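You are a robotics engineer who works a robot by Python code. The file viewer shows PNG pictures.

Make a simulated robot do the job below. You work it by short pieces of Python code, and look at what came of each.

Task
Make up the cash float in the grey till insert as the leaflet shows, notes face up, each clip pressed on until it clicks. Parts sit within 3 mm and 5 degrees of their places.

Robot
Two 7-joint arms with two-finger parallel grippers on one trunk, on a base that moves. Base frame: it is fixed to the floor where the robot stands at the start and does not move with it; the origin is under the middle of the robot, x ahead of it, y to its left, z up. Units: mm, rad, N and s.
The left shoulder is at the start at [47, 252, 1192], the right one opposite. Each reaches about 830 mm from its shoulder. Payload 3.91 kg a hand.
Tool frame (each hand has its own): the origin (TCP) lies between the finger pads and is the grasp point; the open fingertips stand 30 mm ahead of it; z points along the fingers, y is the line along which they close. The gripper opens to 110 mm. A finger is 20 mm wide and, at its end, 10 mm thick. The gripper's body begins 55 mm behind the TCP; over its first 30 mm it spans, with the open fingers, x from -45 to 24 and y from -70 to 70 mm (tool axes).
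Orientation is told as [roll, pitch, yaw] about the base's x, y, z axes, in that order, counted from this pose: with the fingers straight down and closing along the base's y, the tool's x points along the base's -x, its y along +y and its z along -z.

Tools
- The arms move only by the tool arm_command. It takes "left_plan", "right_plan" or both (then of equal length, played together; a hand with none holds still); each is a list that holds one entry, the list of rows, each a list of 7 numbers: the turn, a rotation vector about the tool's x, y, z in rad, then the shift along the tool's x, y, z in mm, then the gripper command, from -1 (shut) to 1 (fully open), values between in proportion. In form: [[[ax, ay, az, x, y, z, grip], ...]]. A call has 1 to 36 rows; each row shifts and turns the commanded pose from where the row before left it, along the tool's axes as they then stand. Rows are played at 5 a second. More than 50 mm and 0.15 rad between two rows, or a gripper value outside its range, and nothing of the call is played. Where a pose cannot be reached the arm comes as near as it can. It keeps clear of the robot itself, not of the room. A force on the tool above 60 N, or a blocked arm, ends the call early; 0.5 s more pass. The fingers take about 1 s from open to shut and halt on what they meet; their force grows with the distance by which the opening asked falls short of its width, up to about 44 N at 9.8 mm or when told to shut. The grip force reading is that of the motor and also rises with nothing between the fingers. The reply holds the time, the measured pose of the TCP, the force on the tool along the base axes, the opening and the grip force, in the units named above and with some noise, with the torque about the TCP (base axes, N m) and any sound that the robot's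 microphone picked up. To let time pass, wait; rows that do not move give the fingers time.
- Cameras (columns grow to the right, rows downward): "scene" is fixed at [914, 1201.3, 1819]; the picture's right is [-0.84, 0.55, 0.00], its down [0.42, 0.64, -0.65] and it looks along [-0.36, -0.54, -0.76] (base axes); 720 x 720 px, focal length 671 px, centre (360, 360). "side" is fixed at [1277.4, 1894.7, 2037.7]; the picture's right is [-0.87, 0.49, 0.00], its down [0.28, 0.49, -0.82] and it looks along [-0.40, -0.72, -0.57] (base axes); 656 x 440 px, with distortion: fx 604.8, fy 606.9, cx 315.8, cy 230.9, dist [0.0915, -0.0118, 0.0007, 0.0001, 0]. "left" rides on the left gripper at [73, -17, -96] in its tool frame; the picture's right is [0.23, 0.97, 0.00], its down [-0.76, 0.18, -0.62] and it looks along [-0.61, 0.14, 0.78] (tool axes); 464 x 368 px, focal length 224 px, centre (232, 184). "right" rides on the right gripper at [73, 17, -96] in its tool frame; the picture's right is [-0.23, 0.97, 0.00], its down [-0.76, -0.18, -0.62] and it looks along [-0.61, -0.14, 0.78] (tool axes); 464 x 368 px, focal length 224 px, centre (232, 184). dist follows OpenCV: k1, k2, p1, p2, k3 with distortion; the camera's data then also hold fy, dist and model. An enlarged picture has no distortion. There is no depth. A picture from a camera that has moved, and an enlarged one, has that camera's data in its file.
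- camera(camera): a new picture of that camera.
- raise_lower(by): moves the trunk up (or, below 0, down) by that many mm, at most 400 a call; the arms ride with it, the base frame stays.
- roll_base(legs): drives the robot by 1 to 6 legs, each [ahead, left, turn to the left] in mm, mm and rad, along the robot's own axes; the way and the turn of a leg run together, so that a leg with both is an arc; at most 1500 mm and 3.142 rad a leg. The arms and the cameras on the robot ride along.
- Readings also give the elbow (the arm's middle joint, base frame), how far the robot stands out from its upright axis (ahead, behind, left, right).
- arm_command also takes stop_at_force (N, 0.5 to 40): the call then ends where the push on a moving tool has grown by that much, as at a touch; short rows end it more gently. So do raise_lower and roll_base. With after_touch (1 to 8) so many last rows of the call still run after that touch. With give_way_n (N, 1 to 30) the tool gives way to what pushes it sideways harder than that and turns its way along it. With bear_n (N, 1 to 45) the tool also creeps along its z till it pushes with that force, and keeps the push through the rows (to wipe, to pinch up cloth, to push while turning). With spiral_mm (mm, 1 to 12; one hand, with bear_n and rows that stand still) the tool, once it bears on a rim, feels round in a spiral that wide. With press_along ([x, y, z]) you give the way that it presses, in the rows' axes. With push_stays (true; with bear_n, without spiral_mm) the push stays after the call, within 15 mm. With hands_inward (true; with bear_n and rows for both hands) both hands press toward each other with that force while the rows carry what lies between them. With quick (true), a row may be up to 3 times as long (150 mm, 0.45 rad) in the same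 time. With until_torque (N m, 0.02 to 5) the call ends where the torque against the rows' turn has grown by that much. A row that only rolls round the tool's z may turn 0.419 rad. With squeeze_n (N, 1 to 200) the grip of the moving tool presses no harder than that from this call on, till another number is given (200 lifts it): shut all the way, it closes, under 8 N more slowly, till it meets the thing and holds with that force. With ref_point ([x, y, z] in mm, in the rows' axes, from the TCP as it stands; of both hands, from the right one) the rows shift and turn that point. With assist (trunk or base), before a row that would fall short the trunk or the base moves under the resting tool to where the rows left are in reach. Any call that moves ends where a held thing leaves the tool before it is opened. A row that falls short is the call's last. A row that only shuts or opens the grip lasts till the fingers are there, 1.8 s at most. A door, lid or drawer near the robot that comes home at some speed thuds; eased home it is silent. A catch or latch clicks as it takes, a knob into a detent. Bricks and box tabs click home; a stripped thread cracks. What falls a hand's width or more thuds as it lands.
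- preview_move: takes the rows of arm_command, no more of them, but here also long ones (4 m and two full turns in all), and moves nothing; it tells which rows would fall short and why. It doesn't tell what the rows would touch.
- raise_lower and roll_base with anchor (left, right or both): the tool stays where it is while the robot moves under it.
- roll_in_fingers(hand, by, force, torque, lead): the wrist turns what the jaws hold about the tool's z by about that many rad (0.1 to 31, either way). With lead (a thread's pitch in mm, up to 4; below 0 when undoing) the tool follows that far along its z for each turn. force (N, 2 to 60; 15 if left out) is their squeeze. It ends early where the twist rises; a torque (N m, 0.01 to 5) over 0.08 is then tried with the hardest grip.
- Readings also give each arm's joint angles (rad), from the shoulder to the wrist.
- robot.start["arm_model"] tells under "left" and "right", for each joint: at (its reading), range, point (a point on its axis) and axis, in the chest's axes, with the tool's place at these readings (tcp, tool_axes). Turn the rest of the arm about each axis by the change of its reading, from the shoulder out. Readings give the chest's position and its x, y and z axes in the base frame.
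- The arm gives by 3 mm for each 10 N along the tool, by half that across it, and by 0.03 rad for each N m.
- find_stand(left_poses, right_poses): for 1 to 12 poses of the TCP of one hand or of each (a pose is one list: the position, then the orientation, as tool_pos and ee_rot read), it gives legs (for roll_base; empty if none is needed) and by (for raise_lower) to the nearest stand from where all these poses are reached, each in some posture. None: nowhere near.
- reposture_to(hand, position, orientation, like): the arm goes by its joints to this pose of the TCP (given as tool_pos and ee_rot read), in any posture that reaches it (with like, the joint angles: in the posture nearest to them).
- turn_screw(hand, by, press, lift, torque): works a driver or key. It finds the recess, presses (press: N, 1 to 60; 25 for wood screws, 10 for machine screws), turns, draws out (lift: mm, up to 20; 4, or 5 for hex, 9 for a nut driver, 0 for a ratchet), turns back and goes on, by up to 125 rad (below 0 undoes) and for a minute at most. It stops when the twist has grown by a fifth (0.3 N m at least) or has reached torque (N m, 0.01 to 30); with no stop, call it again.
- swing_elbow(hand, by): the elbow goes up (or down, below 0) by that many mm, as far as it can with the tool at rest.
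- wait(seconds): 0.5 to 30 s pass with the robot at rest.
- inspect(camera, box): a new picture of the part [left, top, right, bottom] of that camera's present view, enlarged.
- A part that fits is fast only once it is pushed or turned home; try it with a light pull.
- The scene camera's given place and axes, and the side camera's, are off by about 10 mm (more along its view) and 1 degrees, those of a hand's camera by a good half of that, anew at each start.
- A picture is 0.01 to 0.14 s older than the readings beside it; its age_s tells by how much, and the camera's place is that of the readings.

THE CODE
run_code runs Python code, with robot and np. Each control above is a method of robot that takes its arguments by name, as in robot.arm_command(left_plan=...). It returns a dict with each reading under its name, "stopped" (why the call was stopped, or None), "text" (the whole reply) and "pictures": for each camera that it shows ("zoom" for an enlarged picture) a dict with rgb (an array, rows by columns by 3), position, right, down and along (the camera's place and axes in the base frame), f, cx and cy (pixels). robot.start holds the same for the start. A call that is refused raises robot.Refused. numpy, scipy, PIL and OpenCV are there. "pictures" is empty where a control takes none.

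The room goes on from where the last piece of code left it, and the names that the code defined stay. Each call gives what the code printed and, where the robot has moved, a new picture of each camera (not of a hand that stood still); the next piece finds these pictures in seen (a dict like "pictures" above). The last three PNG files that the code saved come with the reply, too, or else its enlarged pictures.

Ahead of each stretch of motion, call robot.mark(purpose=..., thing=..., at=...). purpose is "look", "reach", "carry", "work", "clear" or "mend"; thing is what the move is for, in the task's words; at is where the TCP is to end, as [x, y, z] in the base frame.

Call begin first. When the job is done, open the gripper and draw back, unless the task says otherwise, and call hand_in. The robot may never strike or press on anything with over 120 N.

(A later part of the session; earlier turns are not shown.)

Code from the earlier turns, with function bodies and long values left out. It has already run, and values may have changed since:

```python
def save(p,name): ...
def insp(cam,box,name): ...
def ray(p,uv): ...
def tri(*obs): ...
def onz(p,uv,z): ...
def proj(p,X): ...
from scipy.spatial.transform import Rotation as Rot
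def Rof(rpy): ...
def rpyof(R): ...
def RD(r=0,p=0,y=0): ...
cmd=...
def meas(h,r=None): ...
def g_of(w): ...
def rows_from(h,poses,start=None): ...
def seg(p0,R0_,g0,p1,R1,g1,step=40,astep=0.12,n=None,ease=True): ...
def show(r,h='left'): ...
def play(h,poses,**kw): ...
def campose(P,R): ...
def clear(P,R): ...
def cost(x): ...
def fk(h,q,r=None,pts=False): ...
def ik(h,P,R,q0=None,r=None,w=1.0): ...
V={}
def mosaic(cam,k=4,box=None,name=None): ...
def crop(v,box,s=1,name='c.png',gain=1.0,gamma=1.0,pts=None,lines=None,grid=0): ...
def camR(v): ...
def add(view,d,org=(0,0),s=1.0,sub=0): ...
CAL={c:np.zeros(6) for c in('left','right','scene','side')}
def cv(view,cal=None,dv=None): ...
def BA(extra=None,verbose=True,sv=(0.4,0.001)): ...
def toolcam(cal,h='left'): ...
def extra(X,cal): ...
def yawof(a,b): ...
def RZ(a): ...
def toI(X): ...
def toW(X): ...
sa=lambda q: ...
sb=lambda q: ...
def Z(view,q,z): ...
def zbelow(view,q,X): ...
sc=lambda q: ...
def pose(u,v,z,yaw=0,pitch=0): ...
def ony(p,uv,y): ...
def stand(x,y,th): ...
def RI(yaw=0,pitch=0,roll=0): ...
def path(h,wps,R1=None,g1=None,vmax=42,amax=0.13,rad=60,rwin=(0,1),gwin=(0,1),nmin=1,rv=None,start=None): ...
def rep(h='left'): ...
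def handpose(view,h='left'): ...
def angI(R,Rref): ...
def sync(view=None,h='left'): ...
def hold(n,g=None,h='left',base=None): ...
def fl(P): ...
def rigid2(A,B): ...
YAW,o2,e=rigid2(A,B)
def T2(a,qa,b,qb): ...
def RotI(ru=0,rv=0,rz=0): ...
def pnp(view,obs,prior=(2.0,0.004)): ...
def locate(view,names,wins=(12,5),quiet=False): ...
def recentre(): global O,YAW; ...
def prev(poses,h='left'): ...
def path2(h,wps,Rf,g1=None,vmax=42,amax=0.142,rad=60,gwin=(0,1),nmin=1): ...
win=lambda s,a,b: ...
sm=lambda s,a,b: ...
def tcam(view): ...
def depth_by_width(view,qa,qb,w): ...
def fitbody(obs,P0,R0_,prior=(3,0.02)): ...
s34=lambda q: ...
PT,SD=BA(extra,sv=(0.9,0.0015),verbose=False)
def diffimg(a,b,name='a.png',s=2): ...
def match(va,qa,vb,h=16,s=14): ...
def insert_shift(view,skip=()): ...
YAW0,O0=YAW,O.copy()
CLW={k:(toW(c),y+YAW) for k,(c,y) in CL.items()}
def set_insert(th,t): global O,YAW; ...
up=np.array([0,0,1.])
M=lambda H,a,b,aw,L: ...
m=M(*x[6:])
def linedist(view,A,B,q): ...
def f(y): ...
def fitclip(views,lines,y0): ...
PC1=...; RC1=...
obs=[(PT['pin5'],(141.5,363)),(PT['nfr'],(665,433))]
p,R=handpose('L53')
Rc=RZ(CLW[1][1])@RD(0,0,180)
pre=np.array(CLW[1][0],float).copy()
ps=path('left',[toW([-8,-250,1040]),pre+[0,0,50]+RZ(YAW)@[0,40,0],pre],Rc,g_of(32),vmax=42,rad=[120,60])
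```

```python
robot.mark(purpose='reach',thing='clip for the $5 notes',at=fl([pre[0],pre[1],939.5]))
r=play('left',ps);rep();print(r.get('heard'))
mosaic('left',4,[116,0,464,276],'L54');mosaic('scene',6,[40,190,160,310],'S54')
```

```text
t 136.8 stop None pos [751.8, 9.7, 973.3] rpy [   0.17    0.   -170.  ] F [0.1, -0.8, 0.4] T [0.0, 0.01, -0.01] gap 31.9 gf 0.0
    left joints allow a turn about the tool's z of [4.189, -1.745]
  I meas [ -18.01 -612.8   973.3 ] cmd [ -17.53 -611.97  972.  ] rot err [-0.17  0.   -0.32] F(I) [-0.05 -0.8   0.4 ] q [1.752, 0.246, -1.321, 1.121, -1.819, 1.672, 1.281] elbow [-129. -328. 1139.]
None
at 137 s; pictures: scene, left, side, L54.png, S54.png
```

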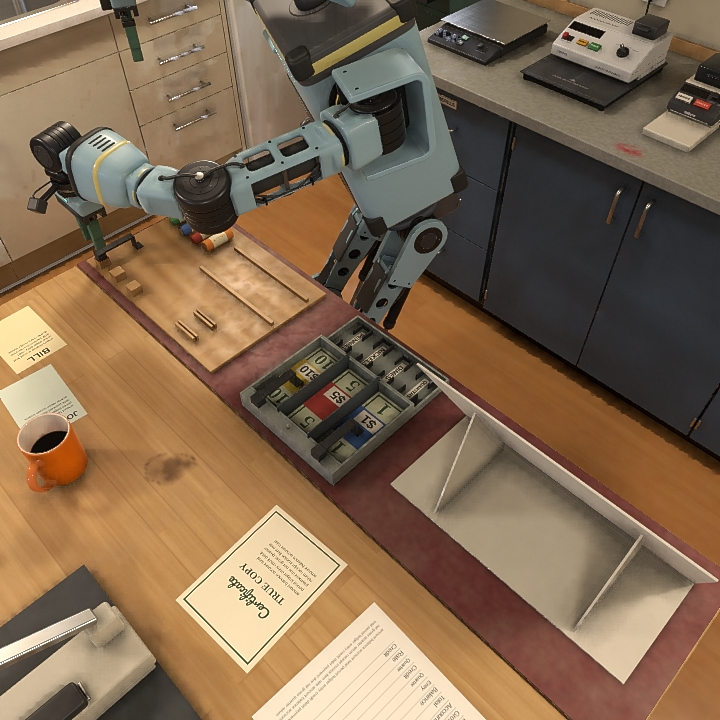

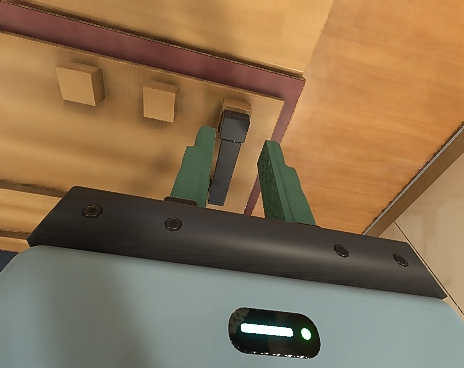

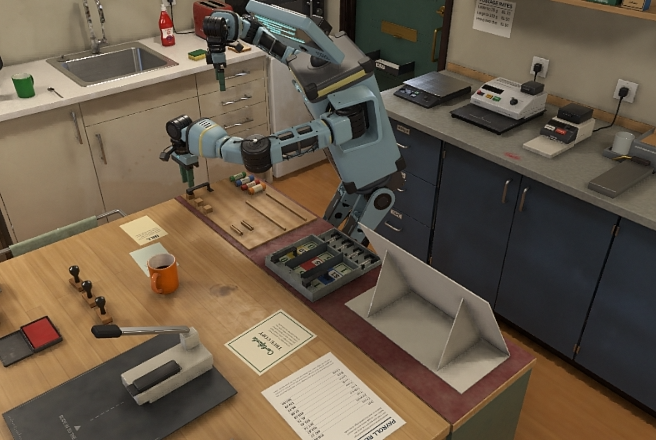

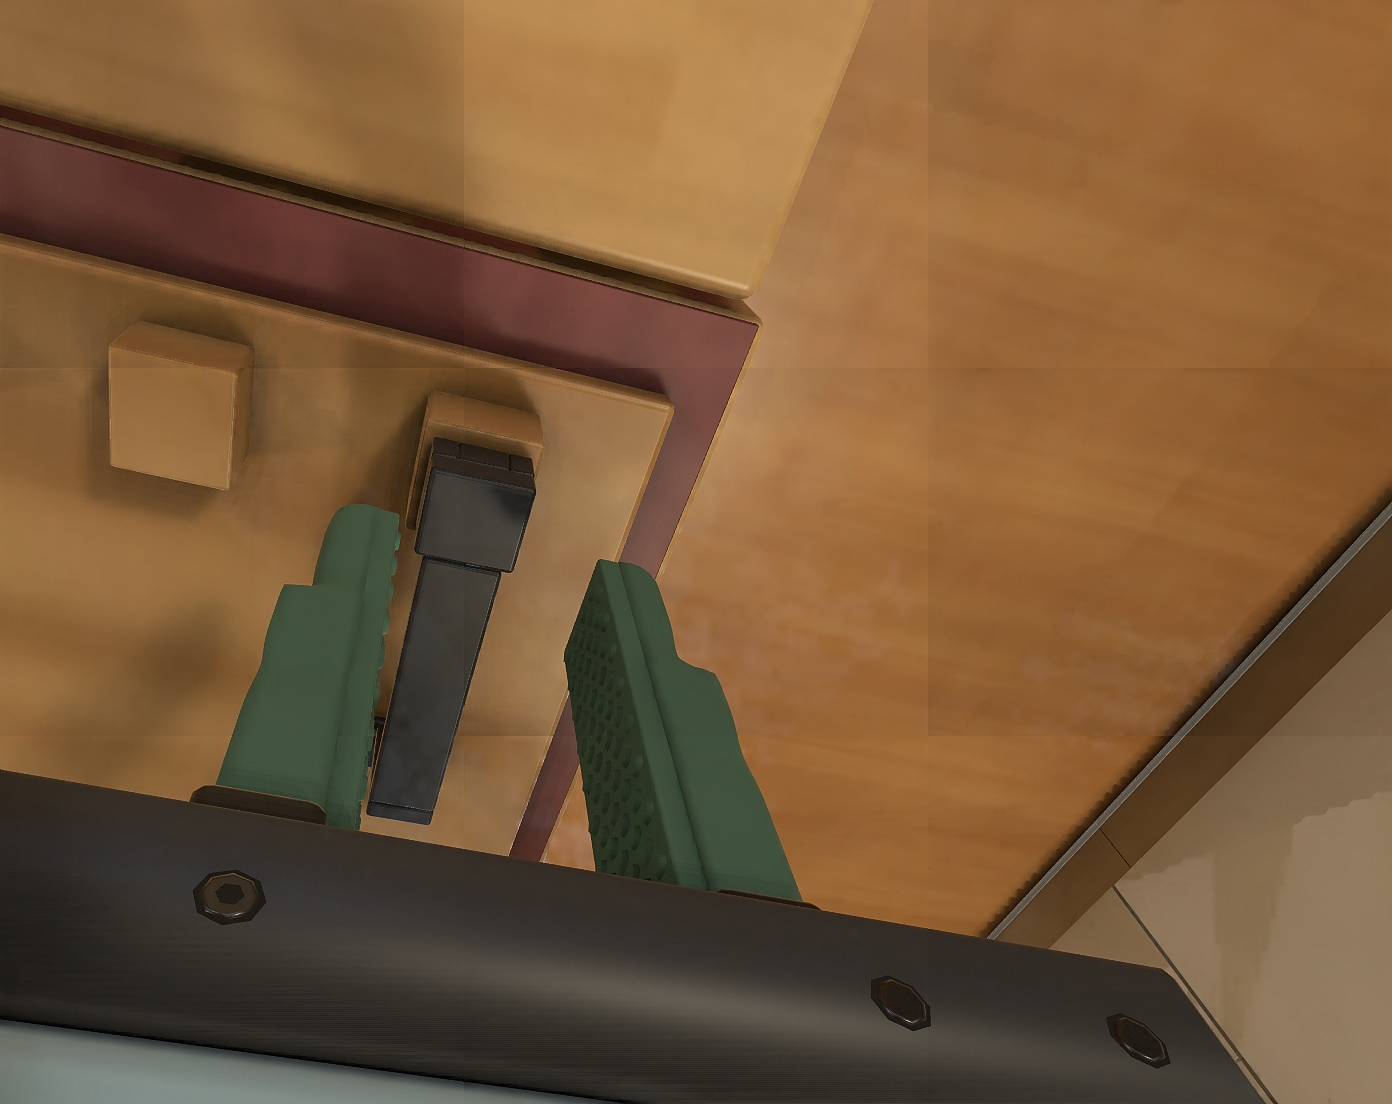

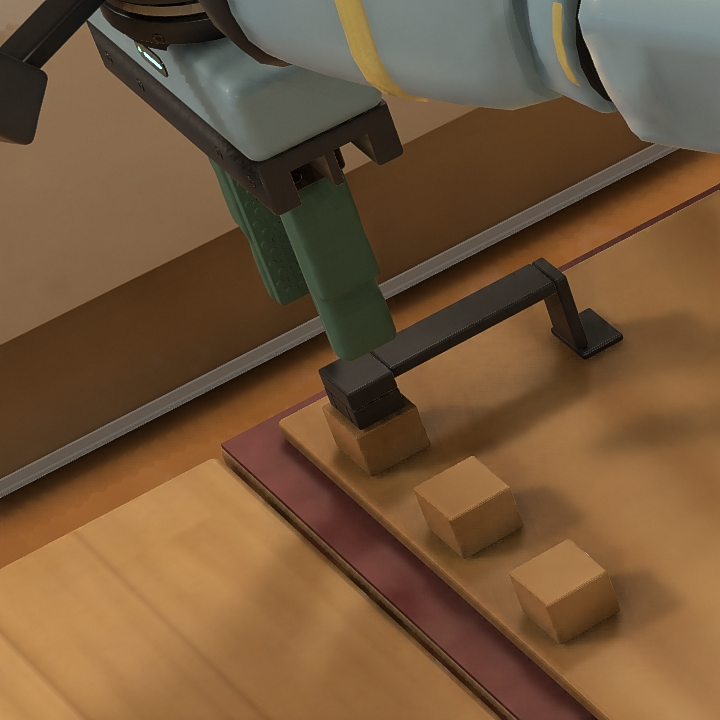

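```python
pk=dict(bfl=(435.5,437),sl=(460,443),sr=(510,454),bfr=(532,459),tfl=(432,468),tfr=(536,490),tnr=(513,572),tnl=(415.5,553),arml=(368.5,802),armr=(432,812))
PC6,RC6=fitclip({'L54':pk},[],np.r_[-17.5,-612,905,0,0,0.])
p,R=handpose('L54');print(toI(p),'hub bottom in tool',R.T@(toW(PC6)-p),angI(RZ(YAW)@RC6@RZ(YAW).T@RI(180),R))
crop('L54',[350,420,560,840],3,'a.png',gamma=0.6,grid=20,pts=[proj(cv('L54'),toW(PC6+RC6@np.array(m[n],float))) for n in m])
# finger tips seen by the scene camera
print(T2('L54',(399,514),'S54',(343,361)))
```

```text
[ -14.92 -612.09  906.67] [ 0.14 -0.49 -0.32] [ 0.2  0.4 -0.3 -0.9 -0.4 -0.6 -0.   0.4  1.1 -0.4  0.3  0.3 -0.8  0.8 -0.3 -0.1  0.7 -0.1 -0.1  0.2]
[ 123.6  -512.26 1127.  ] hub bottom in tool [  62.95   26.44 -270.25] [-104.26  100.63   27.41]
(array([  -9.74, -597.68,  936.3 ]), [0.2, 0.2])
at 137 s; pictures: a.png
```

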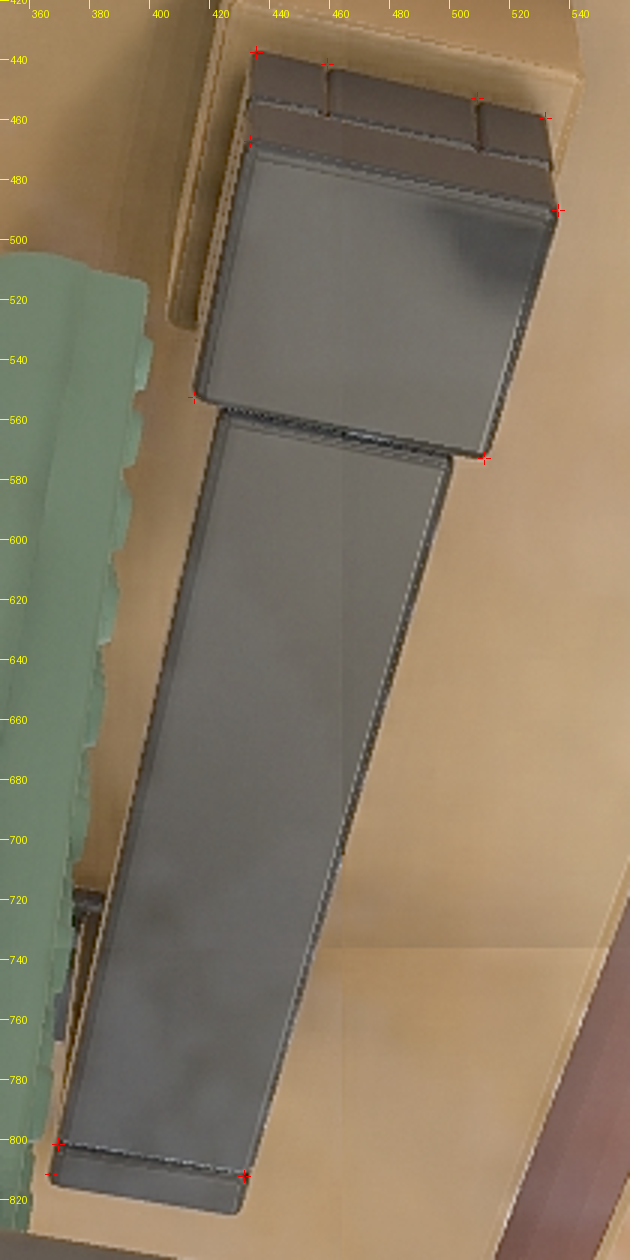

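```python
import types
used=set()
for k_,v_ in list(globals().items()):
    if isinstance(v_,types.FunctionType) and v_.__globals__ is globals():
        def walk(co):
            used.update(n for n in co.co_names if n in globals() and not callable(globals()[n]) and not isinstance(globals()[n],types.ModuleType))
            for c_ in co.co_consts:
                if isinstance(c_,types.CodeType): walk(c_)
        walk(v_.__code__)
print(sorted(used))
```

```text
['AM', 'CAL', 'FE', 'FO', 'FT', 'FV', 'HH', 'INS', 'LC', 'LEVEL', 'Lp', 'O', 'O0', 'OB', 'PT', 'PT0', 'R0', 'Rc', 'SZ', 'Sp', 'T', 'V', 'YAW', 'YAW0', 'cmd', 'dm', 'edge', 'm', 'r0', 'r_', 'robot', 'state', 'x']
at 137 s; pictures: none, as the robot has not moved
```

```python
Rclip=Rc.copy()
Rn_=np.mean([meas('left',V[n_]['state'])[1].T@camR(V[n_]) for n_ in V if V[n_].get('cam')=='left' and V[n_].get('state') and 'left_ee_rot' in V[n_]['state']],0)
print(np.array2string(Rn_.T,precision=4))
Rs=[]
for n_,a_ in [('L53',(-0.01,0.55,0.22)),('L52',(0.29,0.25,0.75)),('L50',(-0.25,-0.33,3.01)),('L46',(0.29,-0.02,0.33))]:
    Rs.append((RotI(*a_)@RI(180)).T@camR(cv(n_))@Rot.from_rotvec(CAL['left'][3:]).as_matrix().T)
Rc=np.mean(Rs,0).T;print(np.array2string(Rc,precision=4))
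print(toI(handpose('L53')[0]),toI(handpose('L46')[0]))
p,R=handpose('L54');print(toI(p),'hub bottom in tool',R.T@(toW(PC6)-p),angI(RZ(YAW)@RC6@RZ(YAW).T@RI(180),R))
```

```text
[[ 0.2276  0.9738 -0.0003]
 [-0.7616  0.1778 -0.6231]
 [-0.6067  0.1421  0.7821]]
[[ 0.2286  0.9735 -0.0002]
 [-0.7612  0.1786 -0.6234]
 [-0.6068  0.1427  0.7819]]
[  -0.42  -74.15 1014.27] [ -0.41  74.69 989.44]
[ -15.67 -614.06  974.69] hub bottom in tool [ 0.68 -2.14 68.02] [ 0.28 -0.45  0.32]
at 137 s; pictures: none, as the robot has not moved
```

```python
sync('L54');p0=cmd['left']['p'].copy();Rr=cmd['left']['R']
R1=RotI(0.2,-0.1,0.3)@Rr
ps=path('left',[p0+Rr@[0.6,-2.0,15],p0+Rr@[0.6,-2.0,34.3]],R1,g_of(32),vmax=9,rwin=(0,0.5),rad=6)
prev(ps)
r=play('left',ps,stop_at_force=4);rep()
mosaic('left',4,[116,0,464,276],'L55');mosaic('scene',6,[40,190,160,310],'S55')
```

```text
6 every row is in reach
t 138.7 stop None pos [754.7, 13.0, 940.1] rpy [  -0.11    0.46 -169.42] F [0.5, 1.0, -0.2] T [-0.01, 0.01, 0.02] gap 31.9 gf 0.1
    left joints allow a turn about the tool's z of [4.189, -1.745]
  I meas [ -14.55 -610.1   940.1 ] cmd [ -15.02 -612.15  940.39] rot err [ 0.05 -0.32  0.15] F(I) [ 0.68  0.89 -0.2 ] q [1.705, 0.248, -1.346, 1.107, -1.85, 1.618, 1.278] elbow [-131. -326. 1122.]
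at 139 s; pictures: scene, left, side, L55.png, S55.png
```

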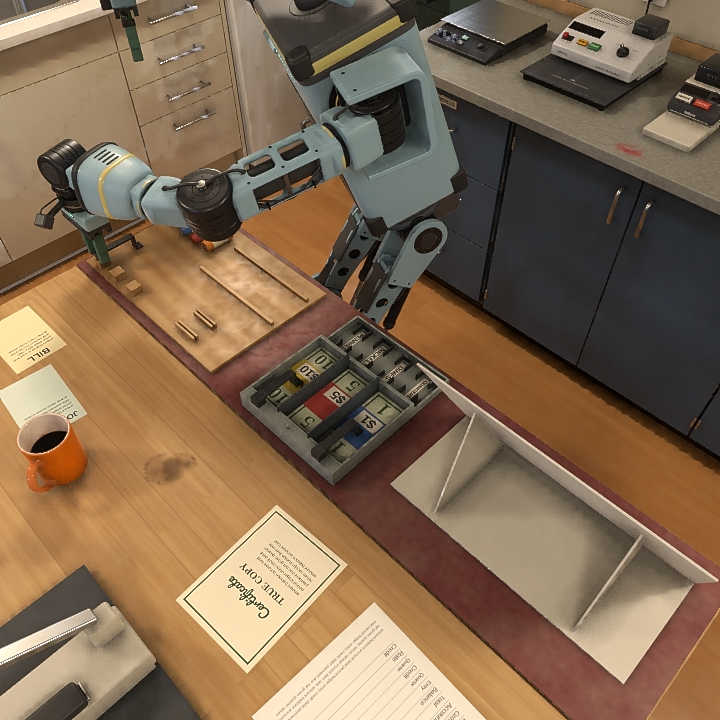

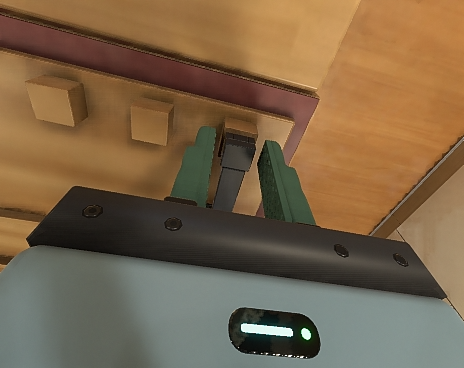

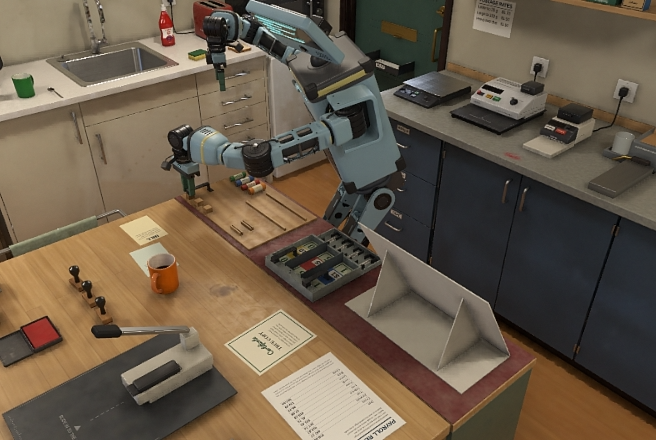

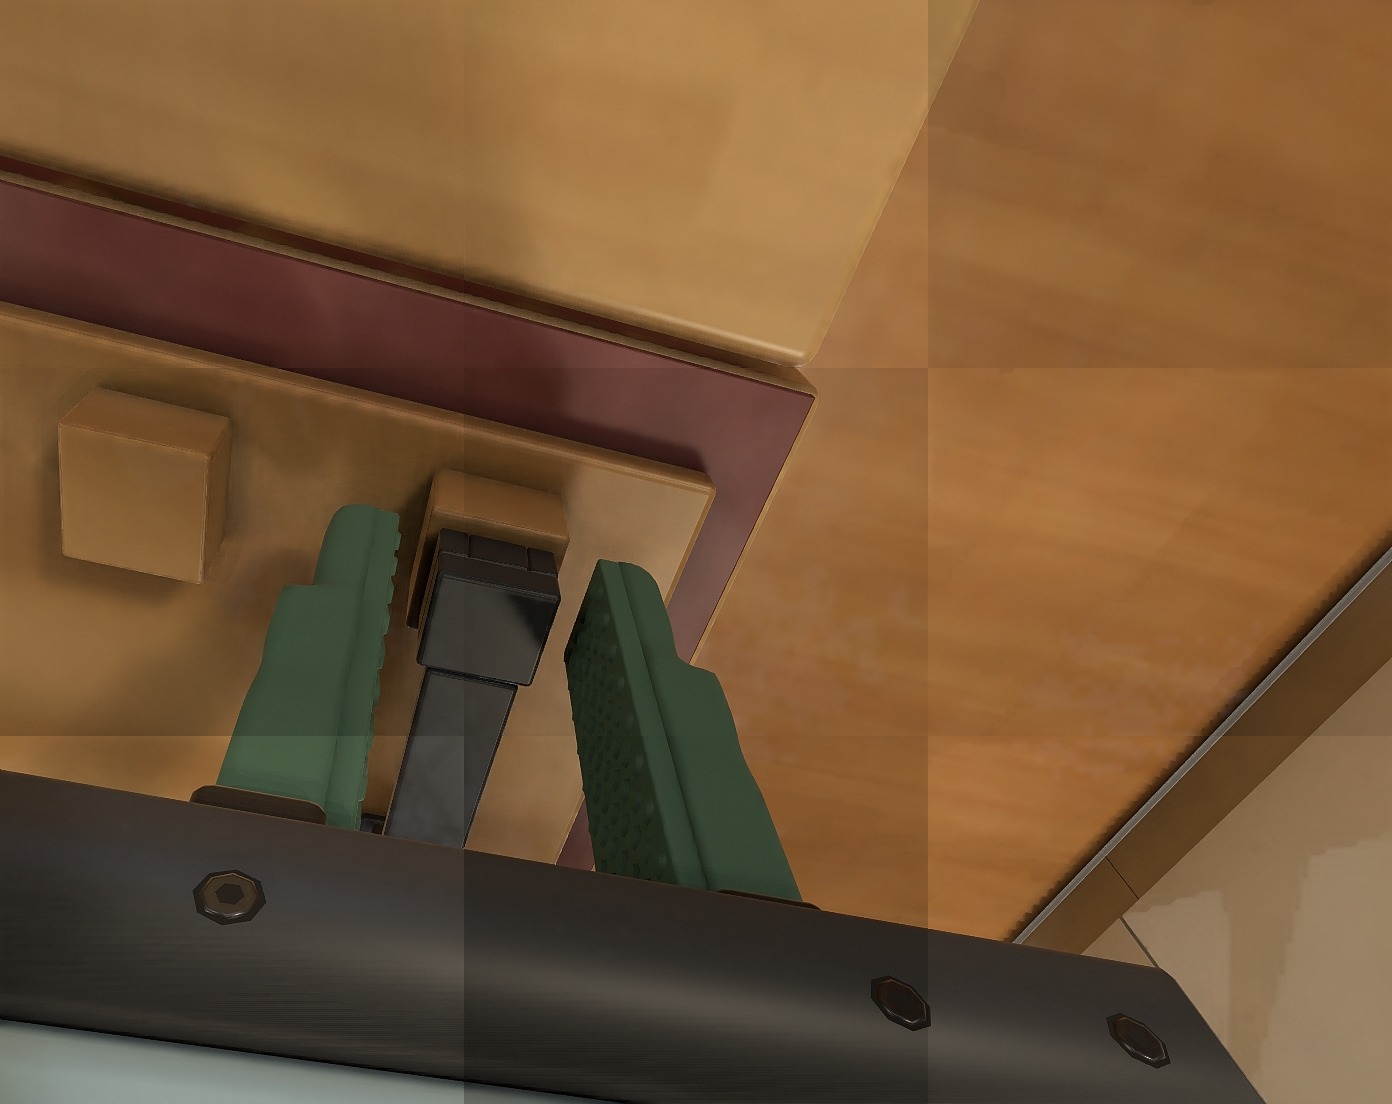

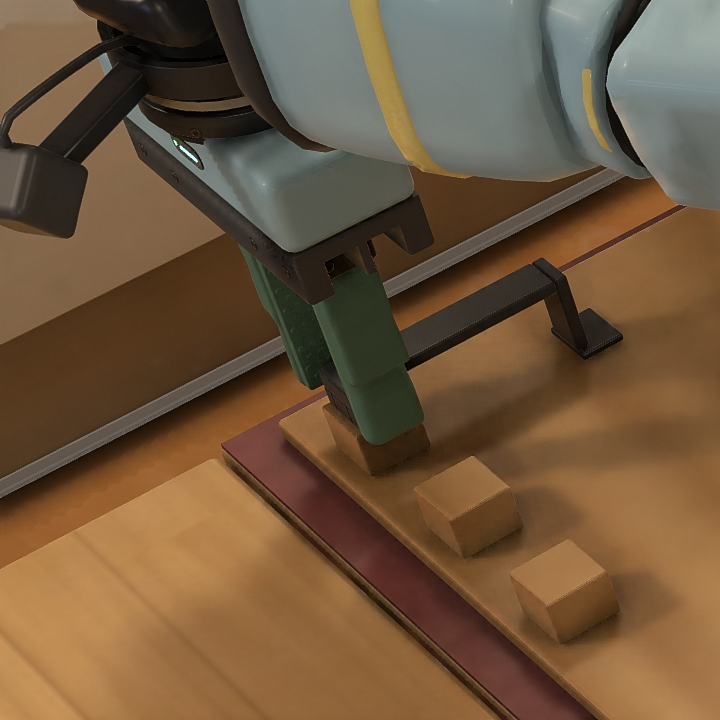

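```python
r=play('left',hold(4,-1));rep()
assert 17.5<r['left_finger_gap']<20.5
p0=cmd['left']['p'].copy()
hov=toW([1.2,0,975])
ps=path('left',[p0+[0,0,85],toW([0,-40,1035])+0*up,toW([1.2,0,1010]),hov],RI(180),-1,vmax=42,rad=[60,40,20],rwin=(0.2,0.8))
prev(ps)
for P,_,_ in ps: print(toI(P),end=' ')
```

```text
t 139.9 stop None pos [754.4, 12.6, 940.0] rpy [  -0.11    0.46 -169.42] F [-0.4, 0.2, 0.0] T [0.02, 0.0, -0.02] gap 18.9 gf 43.9
    left joints allow a turn about the tool's z of [4.189, -1.745]
  I meas [ -14.92 -610.44  940.  ] cmd [ -15.02 -612.15  940.39] rot err [ 0.05 -0.32  0.15] F(I) [-0.36  0.27  0.  ] q [1.705, 0.246, -1.347, 1.107, -1.85, 1.618, 1.279] elbow [-131. -326. 1122.]
19 every row is in reach
[ -15.02 -612.15  954.36] [ -14.99 -610.73  982.21] [ -14.43 -589.4  1016.8 ] [ -13.37 -549.23 1026.44] [ -12.27 -507.35 1027.15] [ -11.17 -465.46 1027.85] [ -10.07 -423.57 1028.56] [  -8.97 -381.68 1029.26] [  -7.87 -339.79 1029.96] [  -6.77 -297.91 1030.67] [  -5.67 -256.02 1031.37] [  -4.57 -214.13 1032.07] [  -3.47 -172.24 1032.78] [  -2.37 -130.35 1033.48] [  -1.27  -88.47 1034.19] [  -0.16  -46.71 1032.01] [   0.92   -9.35 1014.48] [  1.2   -0.   988.97] [  1.2  -0.  975. ]
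at 140 s; pictures: scene, left, side
```

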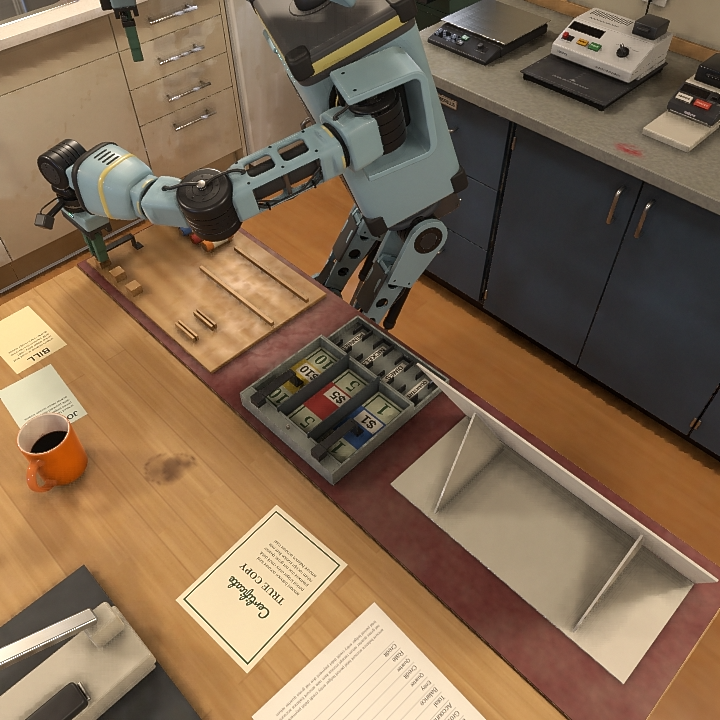

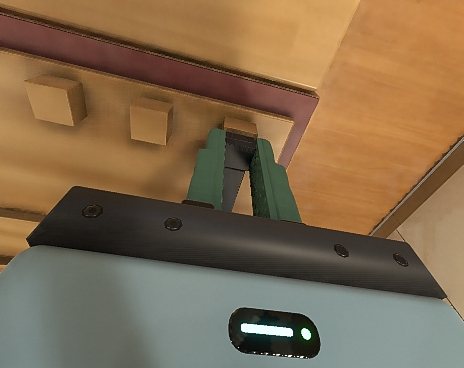

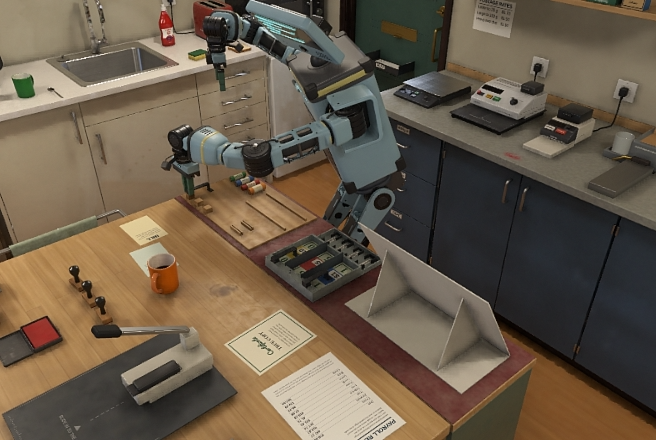

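```python
sync(None);p0=cmd['left']['p'].copy()
hov=toW([0.6,-0.9,969])
ps=path('left',[p0+[0,0,85],toW([0,-45,1037]),toW([0.6,-0.9,1010]),hov],RI(180),-1,vmax=41,rad=[60,40,20],rwin=(0.2,0.8))
prev(ps)
robot.mark(purpose='carry',thing='clip for the $5 notes',at=fl(toW([1,0,948])))
r=play('left',ps);rep();print(r.get('heard'))
mosaic('left',4,[116,0,464,276],'L56');mosaic('scene',6,[230,350,350,470],'S56')
```

```text
20 every row is in reach
t 144.3 stop None pos [652.9, 614.7, 969.2] rpy [   0.06   -0.11 -169.42] F [-0.6, -0.3, -0.5] T [-0.01, 0.02, -0.02] gap 18.9 gf 44.4
    left joints allow a turn about the tool's z of [3.316, -2.618]
  I meas [ -2.13   0.02 969.2 ] cmd [  0.6  -0.9 969. ] rot err [-0.06  0.11 -0.19] F(I) [-0.65 -0.18 -0.5 ] q [1.461, 1.677, -1.246, 1.545, -1.517, 1.426, 0.321] elbow [-301.   70. 1200.]
None
at 144 s; pictures: scene, left, side, L56.png, S56.png
```

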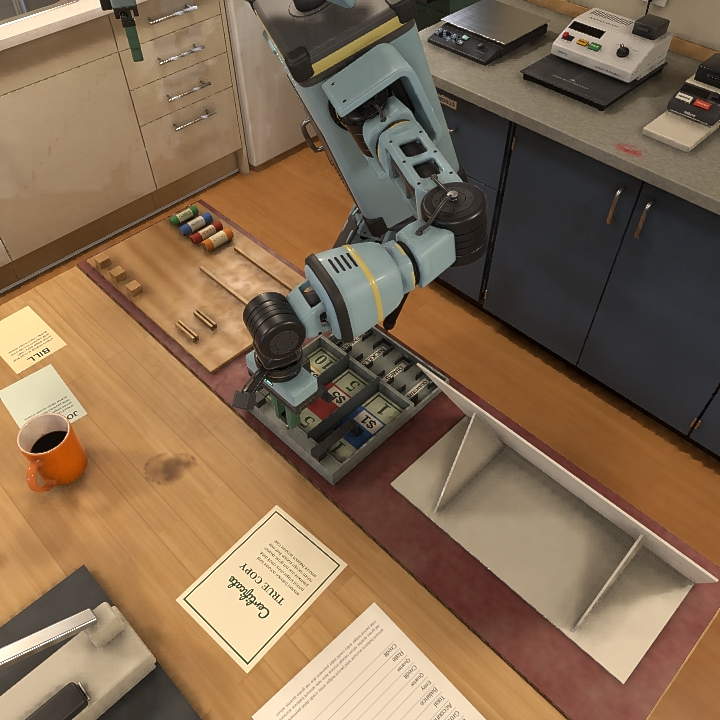

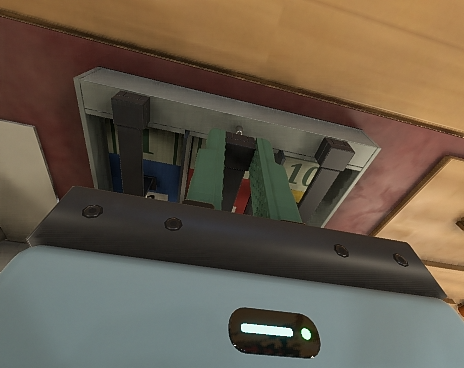

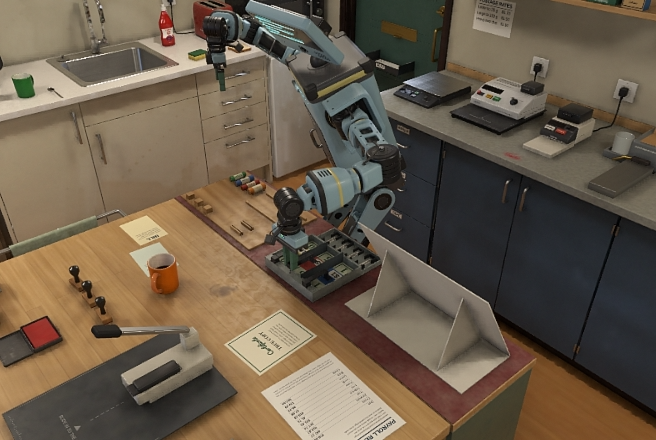

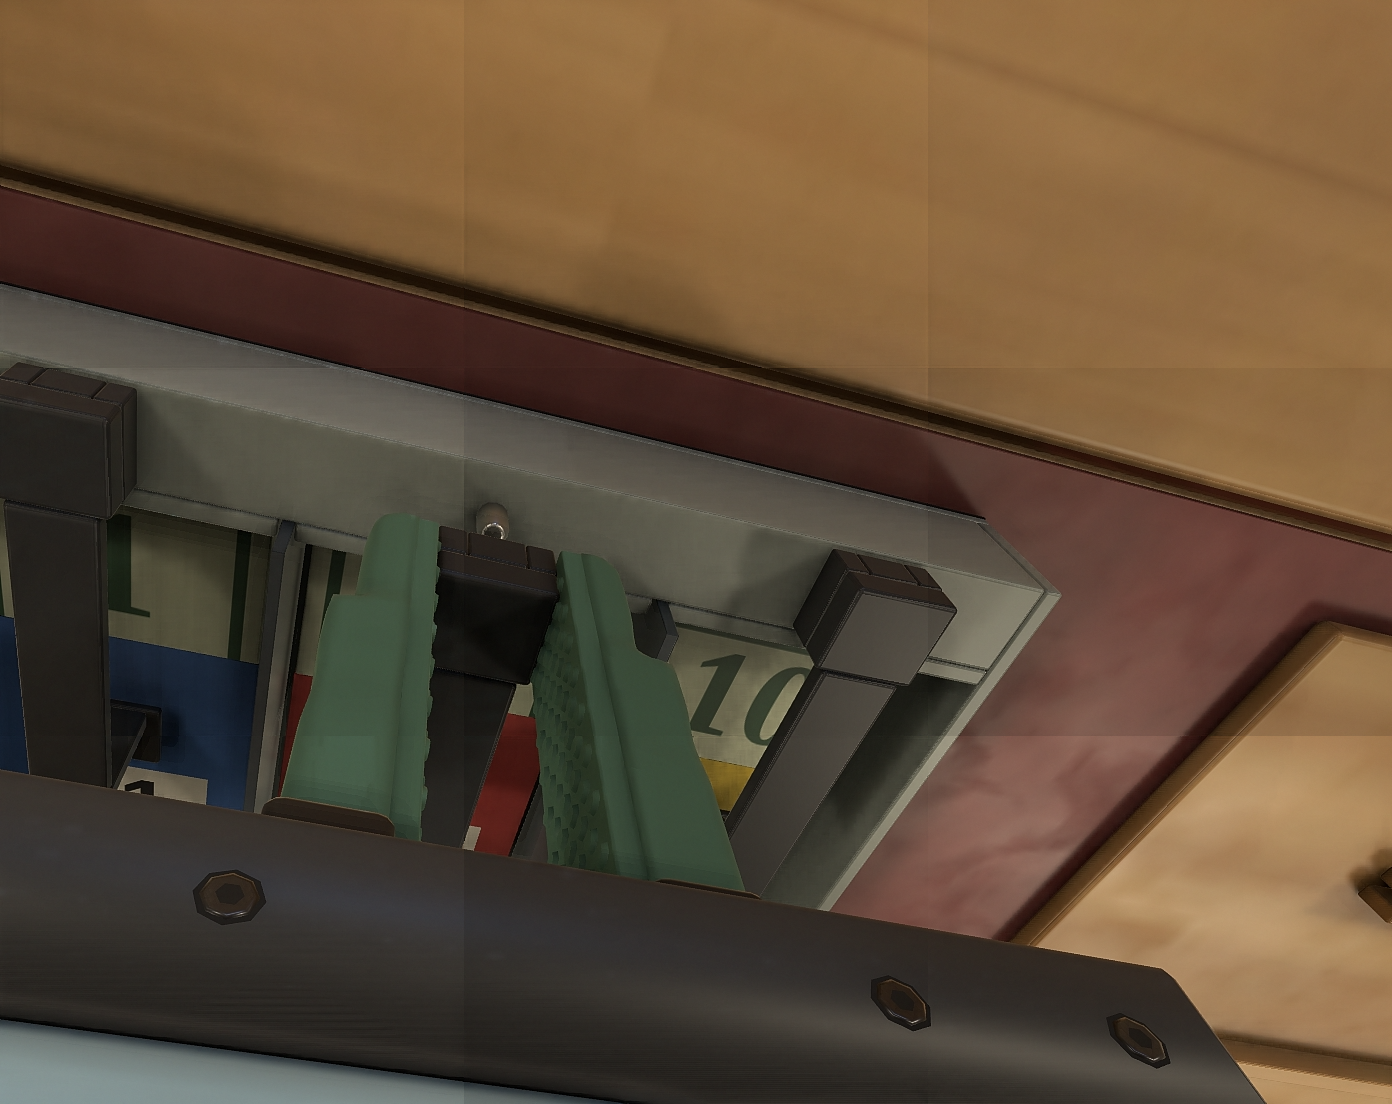

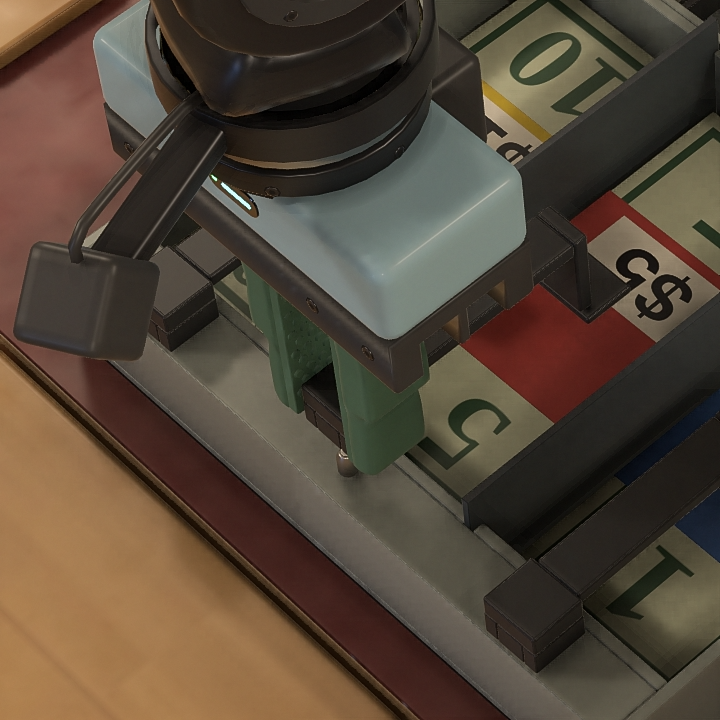

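```python
obs=[(PT['pin5'],(493,532)),(PT['nfr'],(1061,594)),(toW(PC1+RC1@np.array(m['sr'],float)),(106.5,380.5))]
print(pnp('L56',obs),V['L56']['dv'])
p,R=handpose('L56');print(toI(p),angI(R,RI(180)))
crop('L56',[400,480,620,860],3,'a.png',gamma=0.5,grid=20,pts=[proj(cv('L56'),PT['pin5'])])
crop('S56',[280,350,400,490],6,'b.png',gamma=0.5,grid=20,pts=[proj(cv('S56'),PT['pin5'])])
crop('S56',[510,190,650,340],6,'c.png',gamma=0.5,grid=20)
```

```text
[0.85 0.33 0.26] [-1.23  1.04 -0.38 -0.    0.   -0.  ]
[ -2.35   0.99 968.74] [ 0.02  0.08 -0.19]
at 144 s; pictures: a.png, b.png, c.png
```

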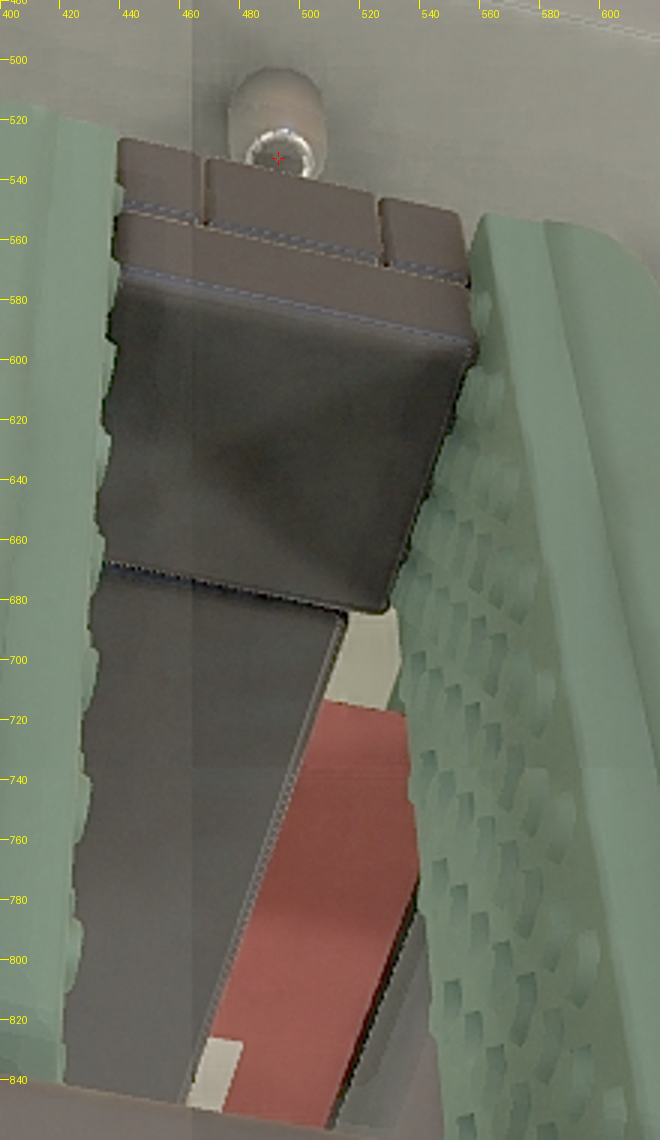

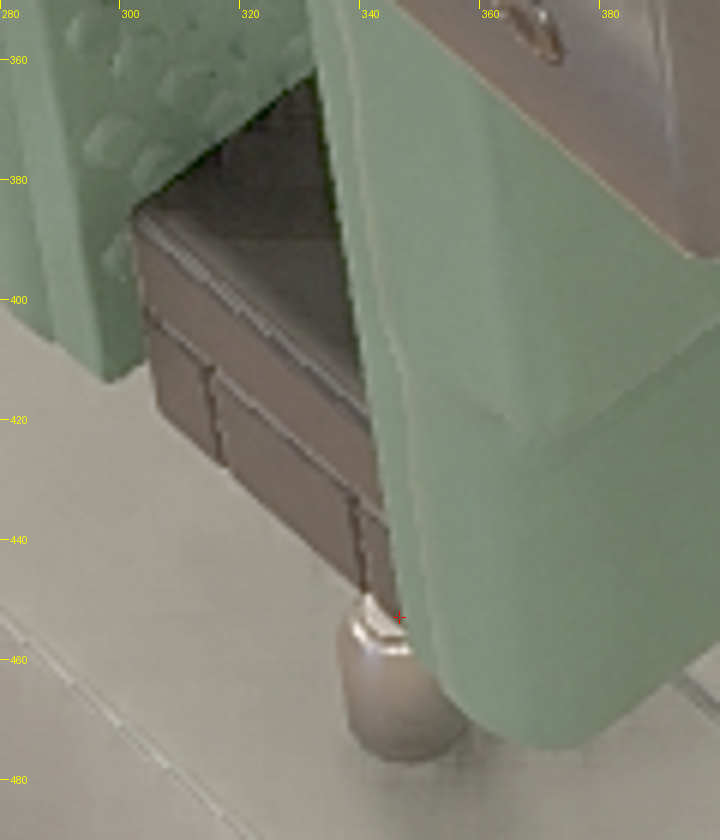

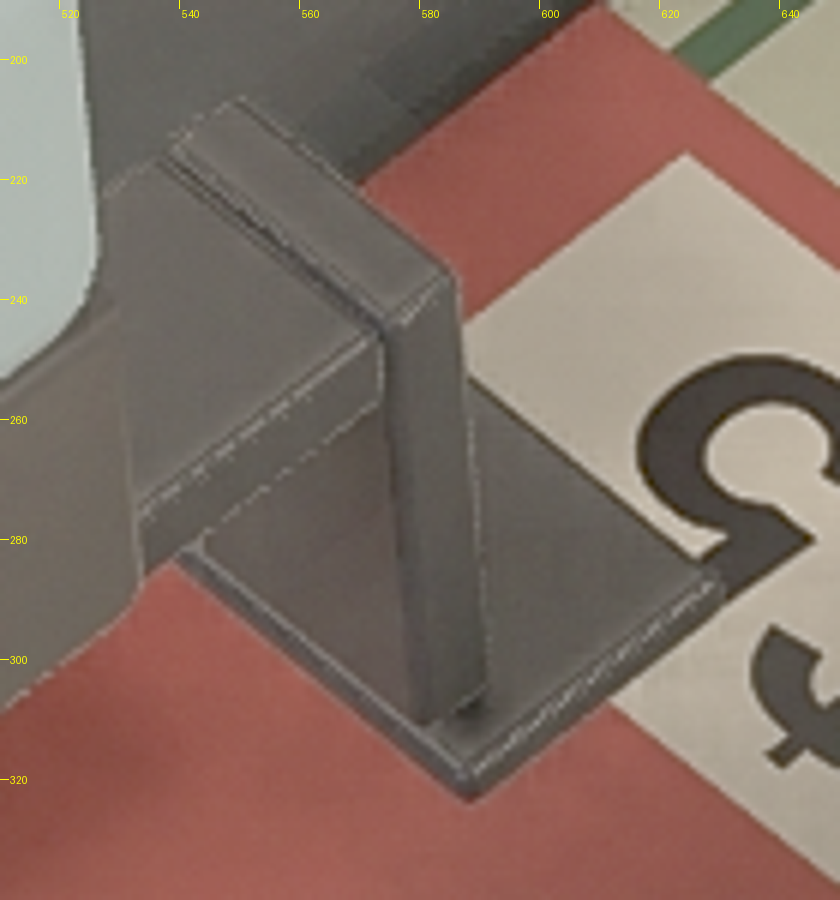

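```python
PC7,RC7=fitclip({'L56':dict(bfl=(440,526),sl=(468.5,532.5),sr=(526.5,545.5),bfr=(553,551),tfl=(440.5,570),tfr=(558,595),tnr=(528,684)),'S56':dict(bfr=(306.5,418.5),sr=(317,428),sl=(341,449),tfr=(302.5,385.5),legl=(586,236),arml=(574,245.5),armr=(537,215))},[('L56',-1,(515,685)),('L56',-1,(462,848))],np.r_[-3,0,935,0,0,0.])
hb=R.T@(toW(PC7)-p);print('hub in tool',hb)
sync('L56');p0=cmd['left']['p'].copy();Rr=cmd['left']['R']
R1=RZ(YAW)@RC7.T@RZ(YAW).T@Rr
tg=toW([-0.3,0,925.5])-R1@hb;print(toI(tg),angI(R1,RI(180)))
assert np.linalg.norm(tg-p0)<14
ps=path('left',[tg+[0,0,4],tg],R1,-1,vmax=4,rad=3,rwin=(0,0.6))
r=play('left',ps,stop_at_force=5);rep()
mosaic('left',4,[116,0,464,276],'L57');mosaic('scene',6,[230,350,350,470],'S57')
crop('S57',[280,350,400,490],6,'b.png',gamma=0.5,grid=20,pts=[proj(cv('S57'),toW([8.8,v,925.5])) for v in (-5,5)])
```

```text
[ -3.92   0.81 934.47] [ 0.08 -0.32 -0.01] [ 0.5  0.7 -0.1 -0.6 -0.1 -0.8 -0.4  0.3 -1.5 -0.5  0.7 -0.   0.4 -0.1  0.5 -1.1  0.4 -0.2  0.9 -0.  -0.7 -0.1 -2.8  2.2  0.5 -0.6  0.1 -0.   0.5
 -0.3]
hub in tool [-1.52  0.19 34.27]
[  1.46   0.22 959.76] [-0.07  0.4  -0.18]
t 145.4 stop None pos [657.6, 614.6, 959.4] rpy [   0.11   -0.4  -169.02] F [-0.1, -0.1, 0.0] T [-0.03, -0.03, 0.04] gap 18.9 gf 44.0
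    left joints allow a turn about the tool's z of [3.316, -2.618]
  I meas [  2.47  -0.95 959.4 ] cmd [  1.46   0.22 959.76] rot err [-0.05  0.    0.39] F(I) [-0.12 -0.08  0.  ] q [1.45, 1.653, -1.251, 1.518, -1.518, 1.415, 0.323] elbow [-296.   66. 1195.]
at 145 s; pictures: scene, left, side, L57.png, S57.png, b.png
```

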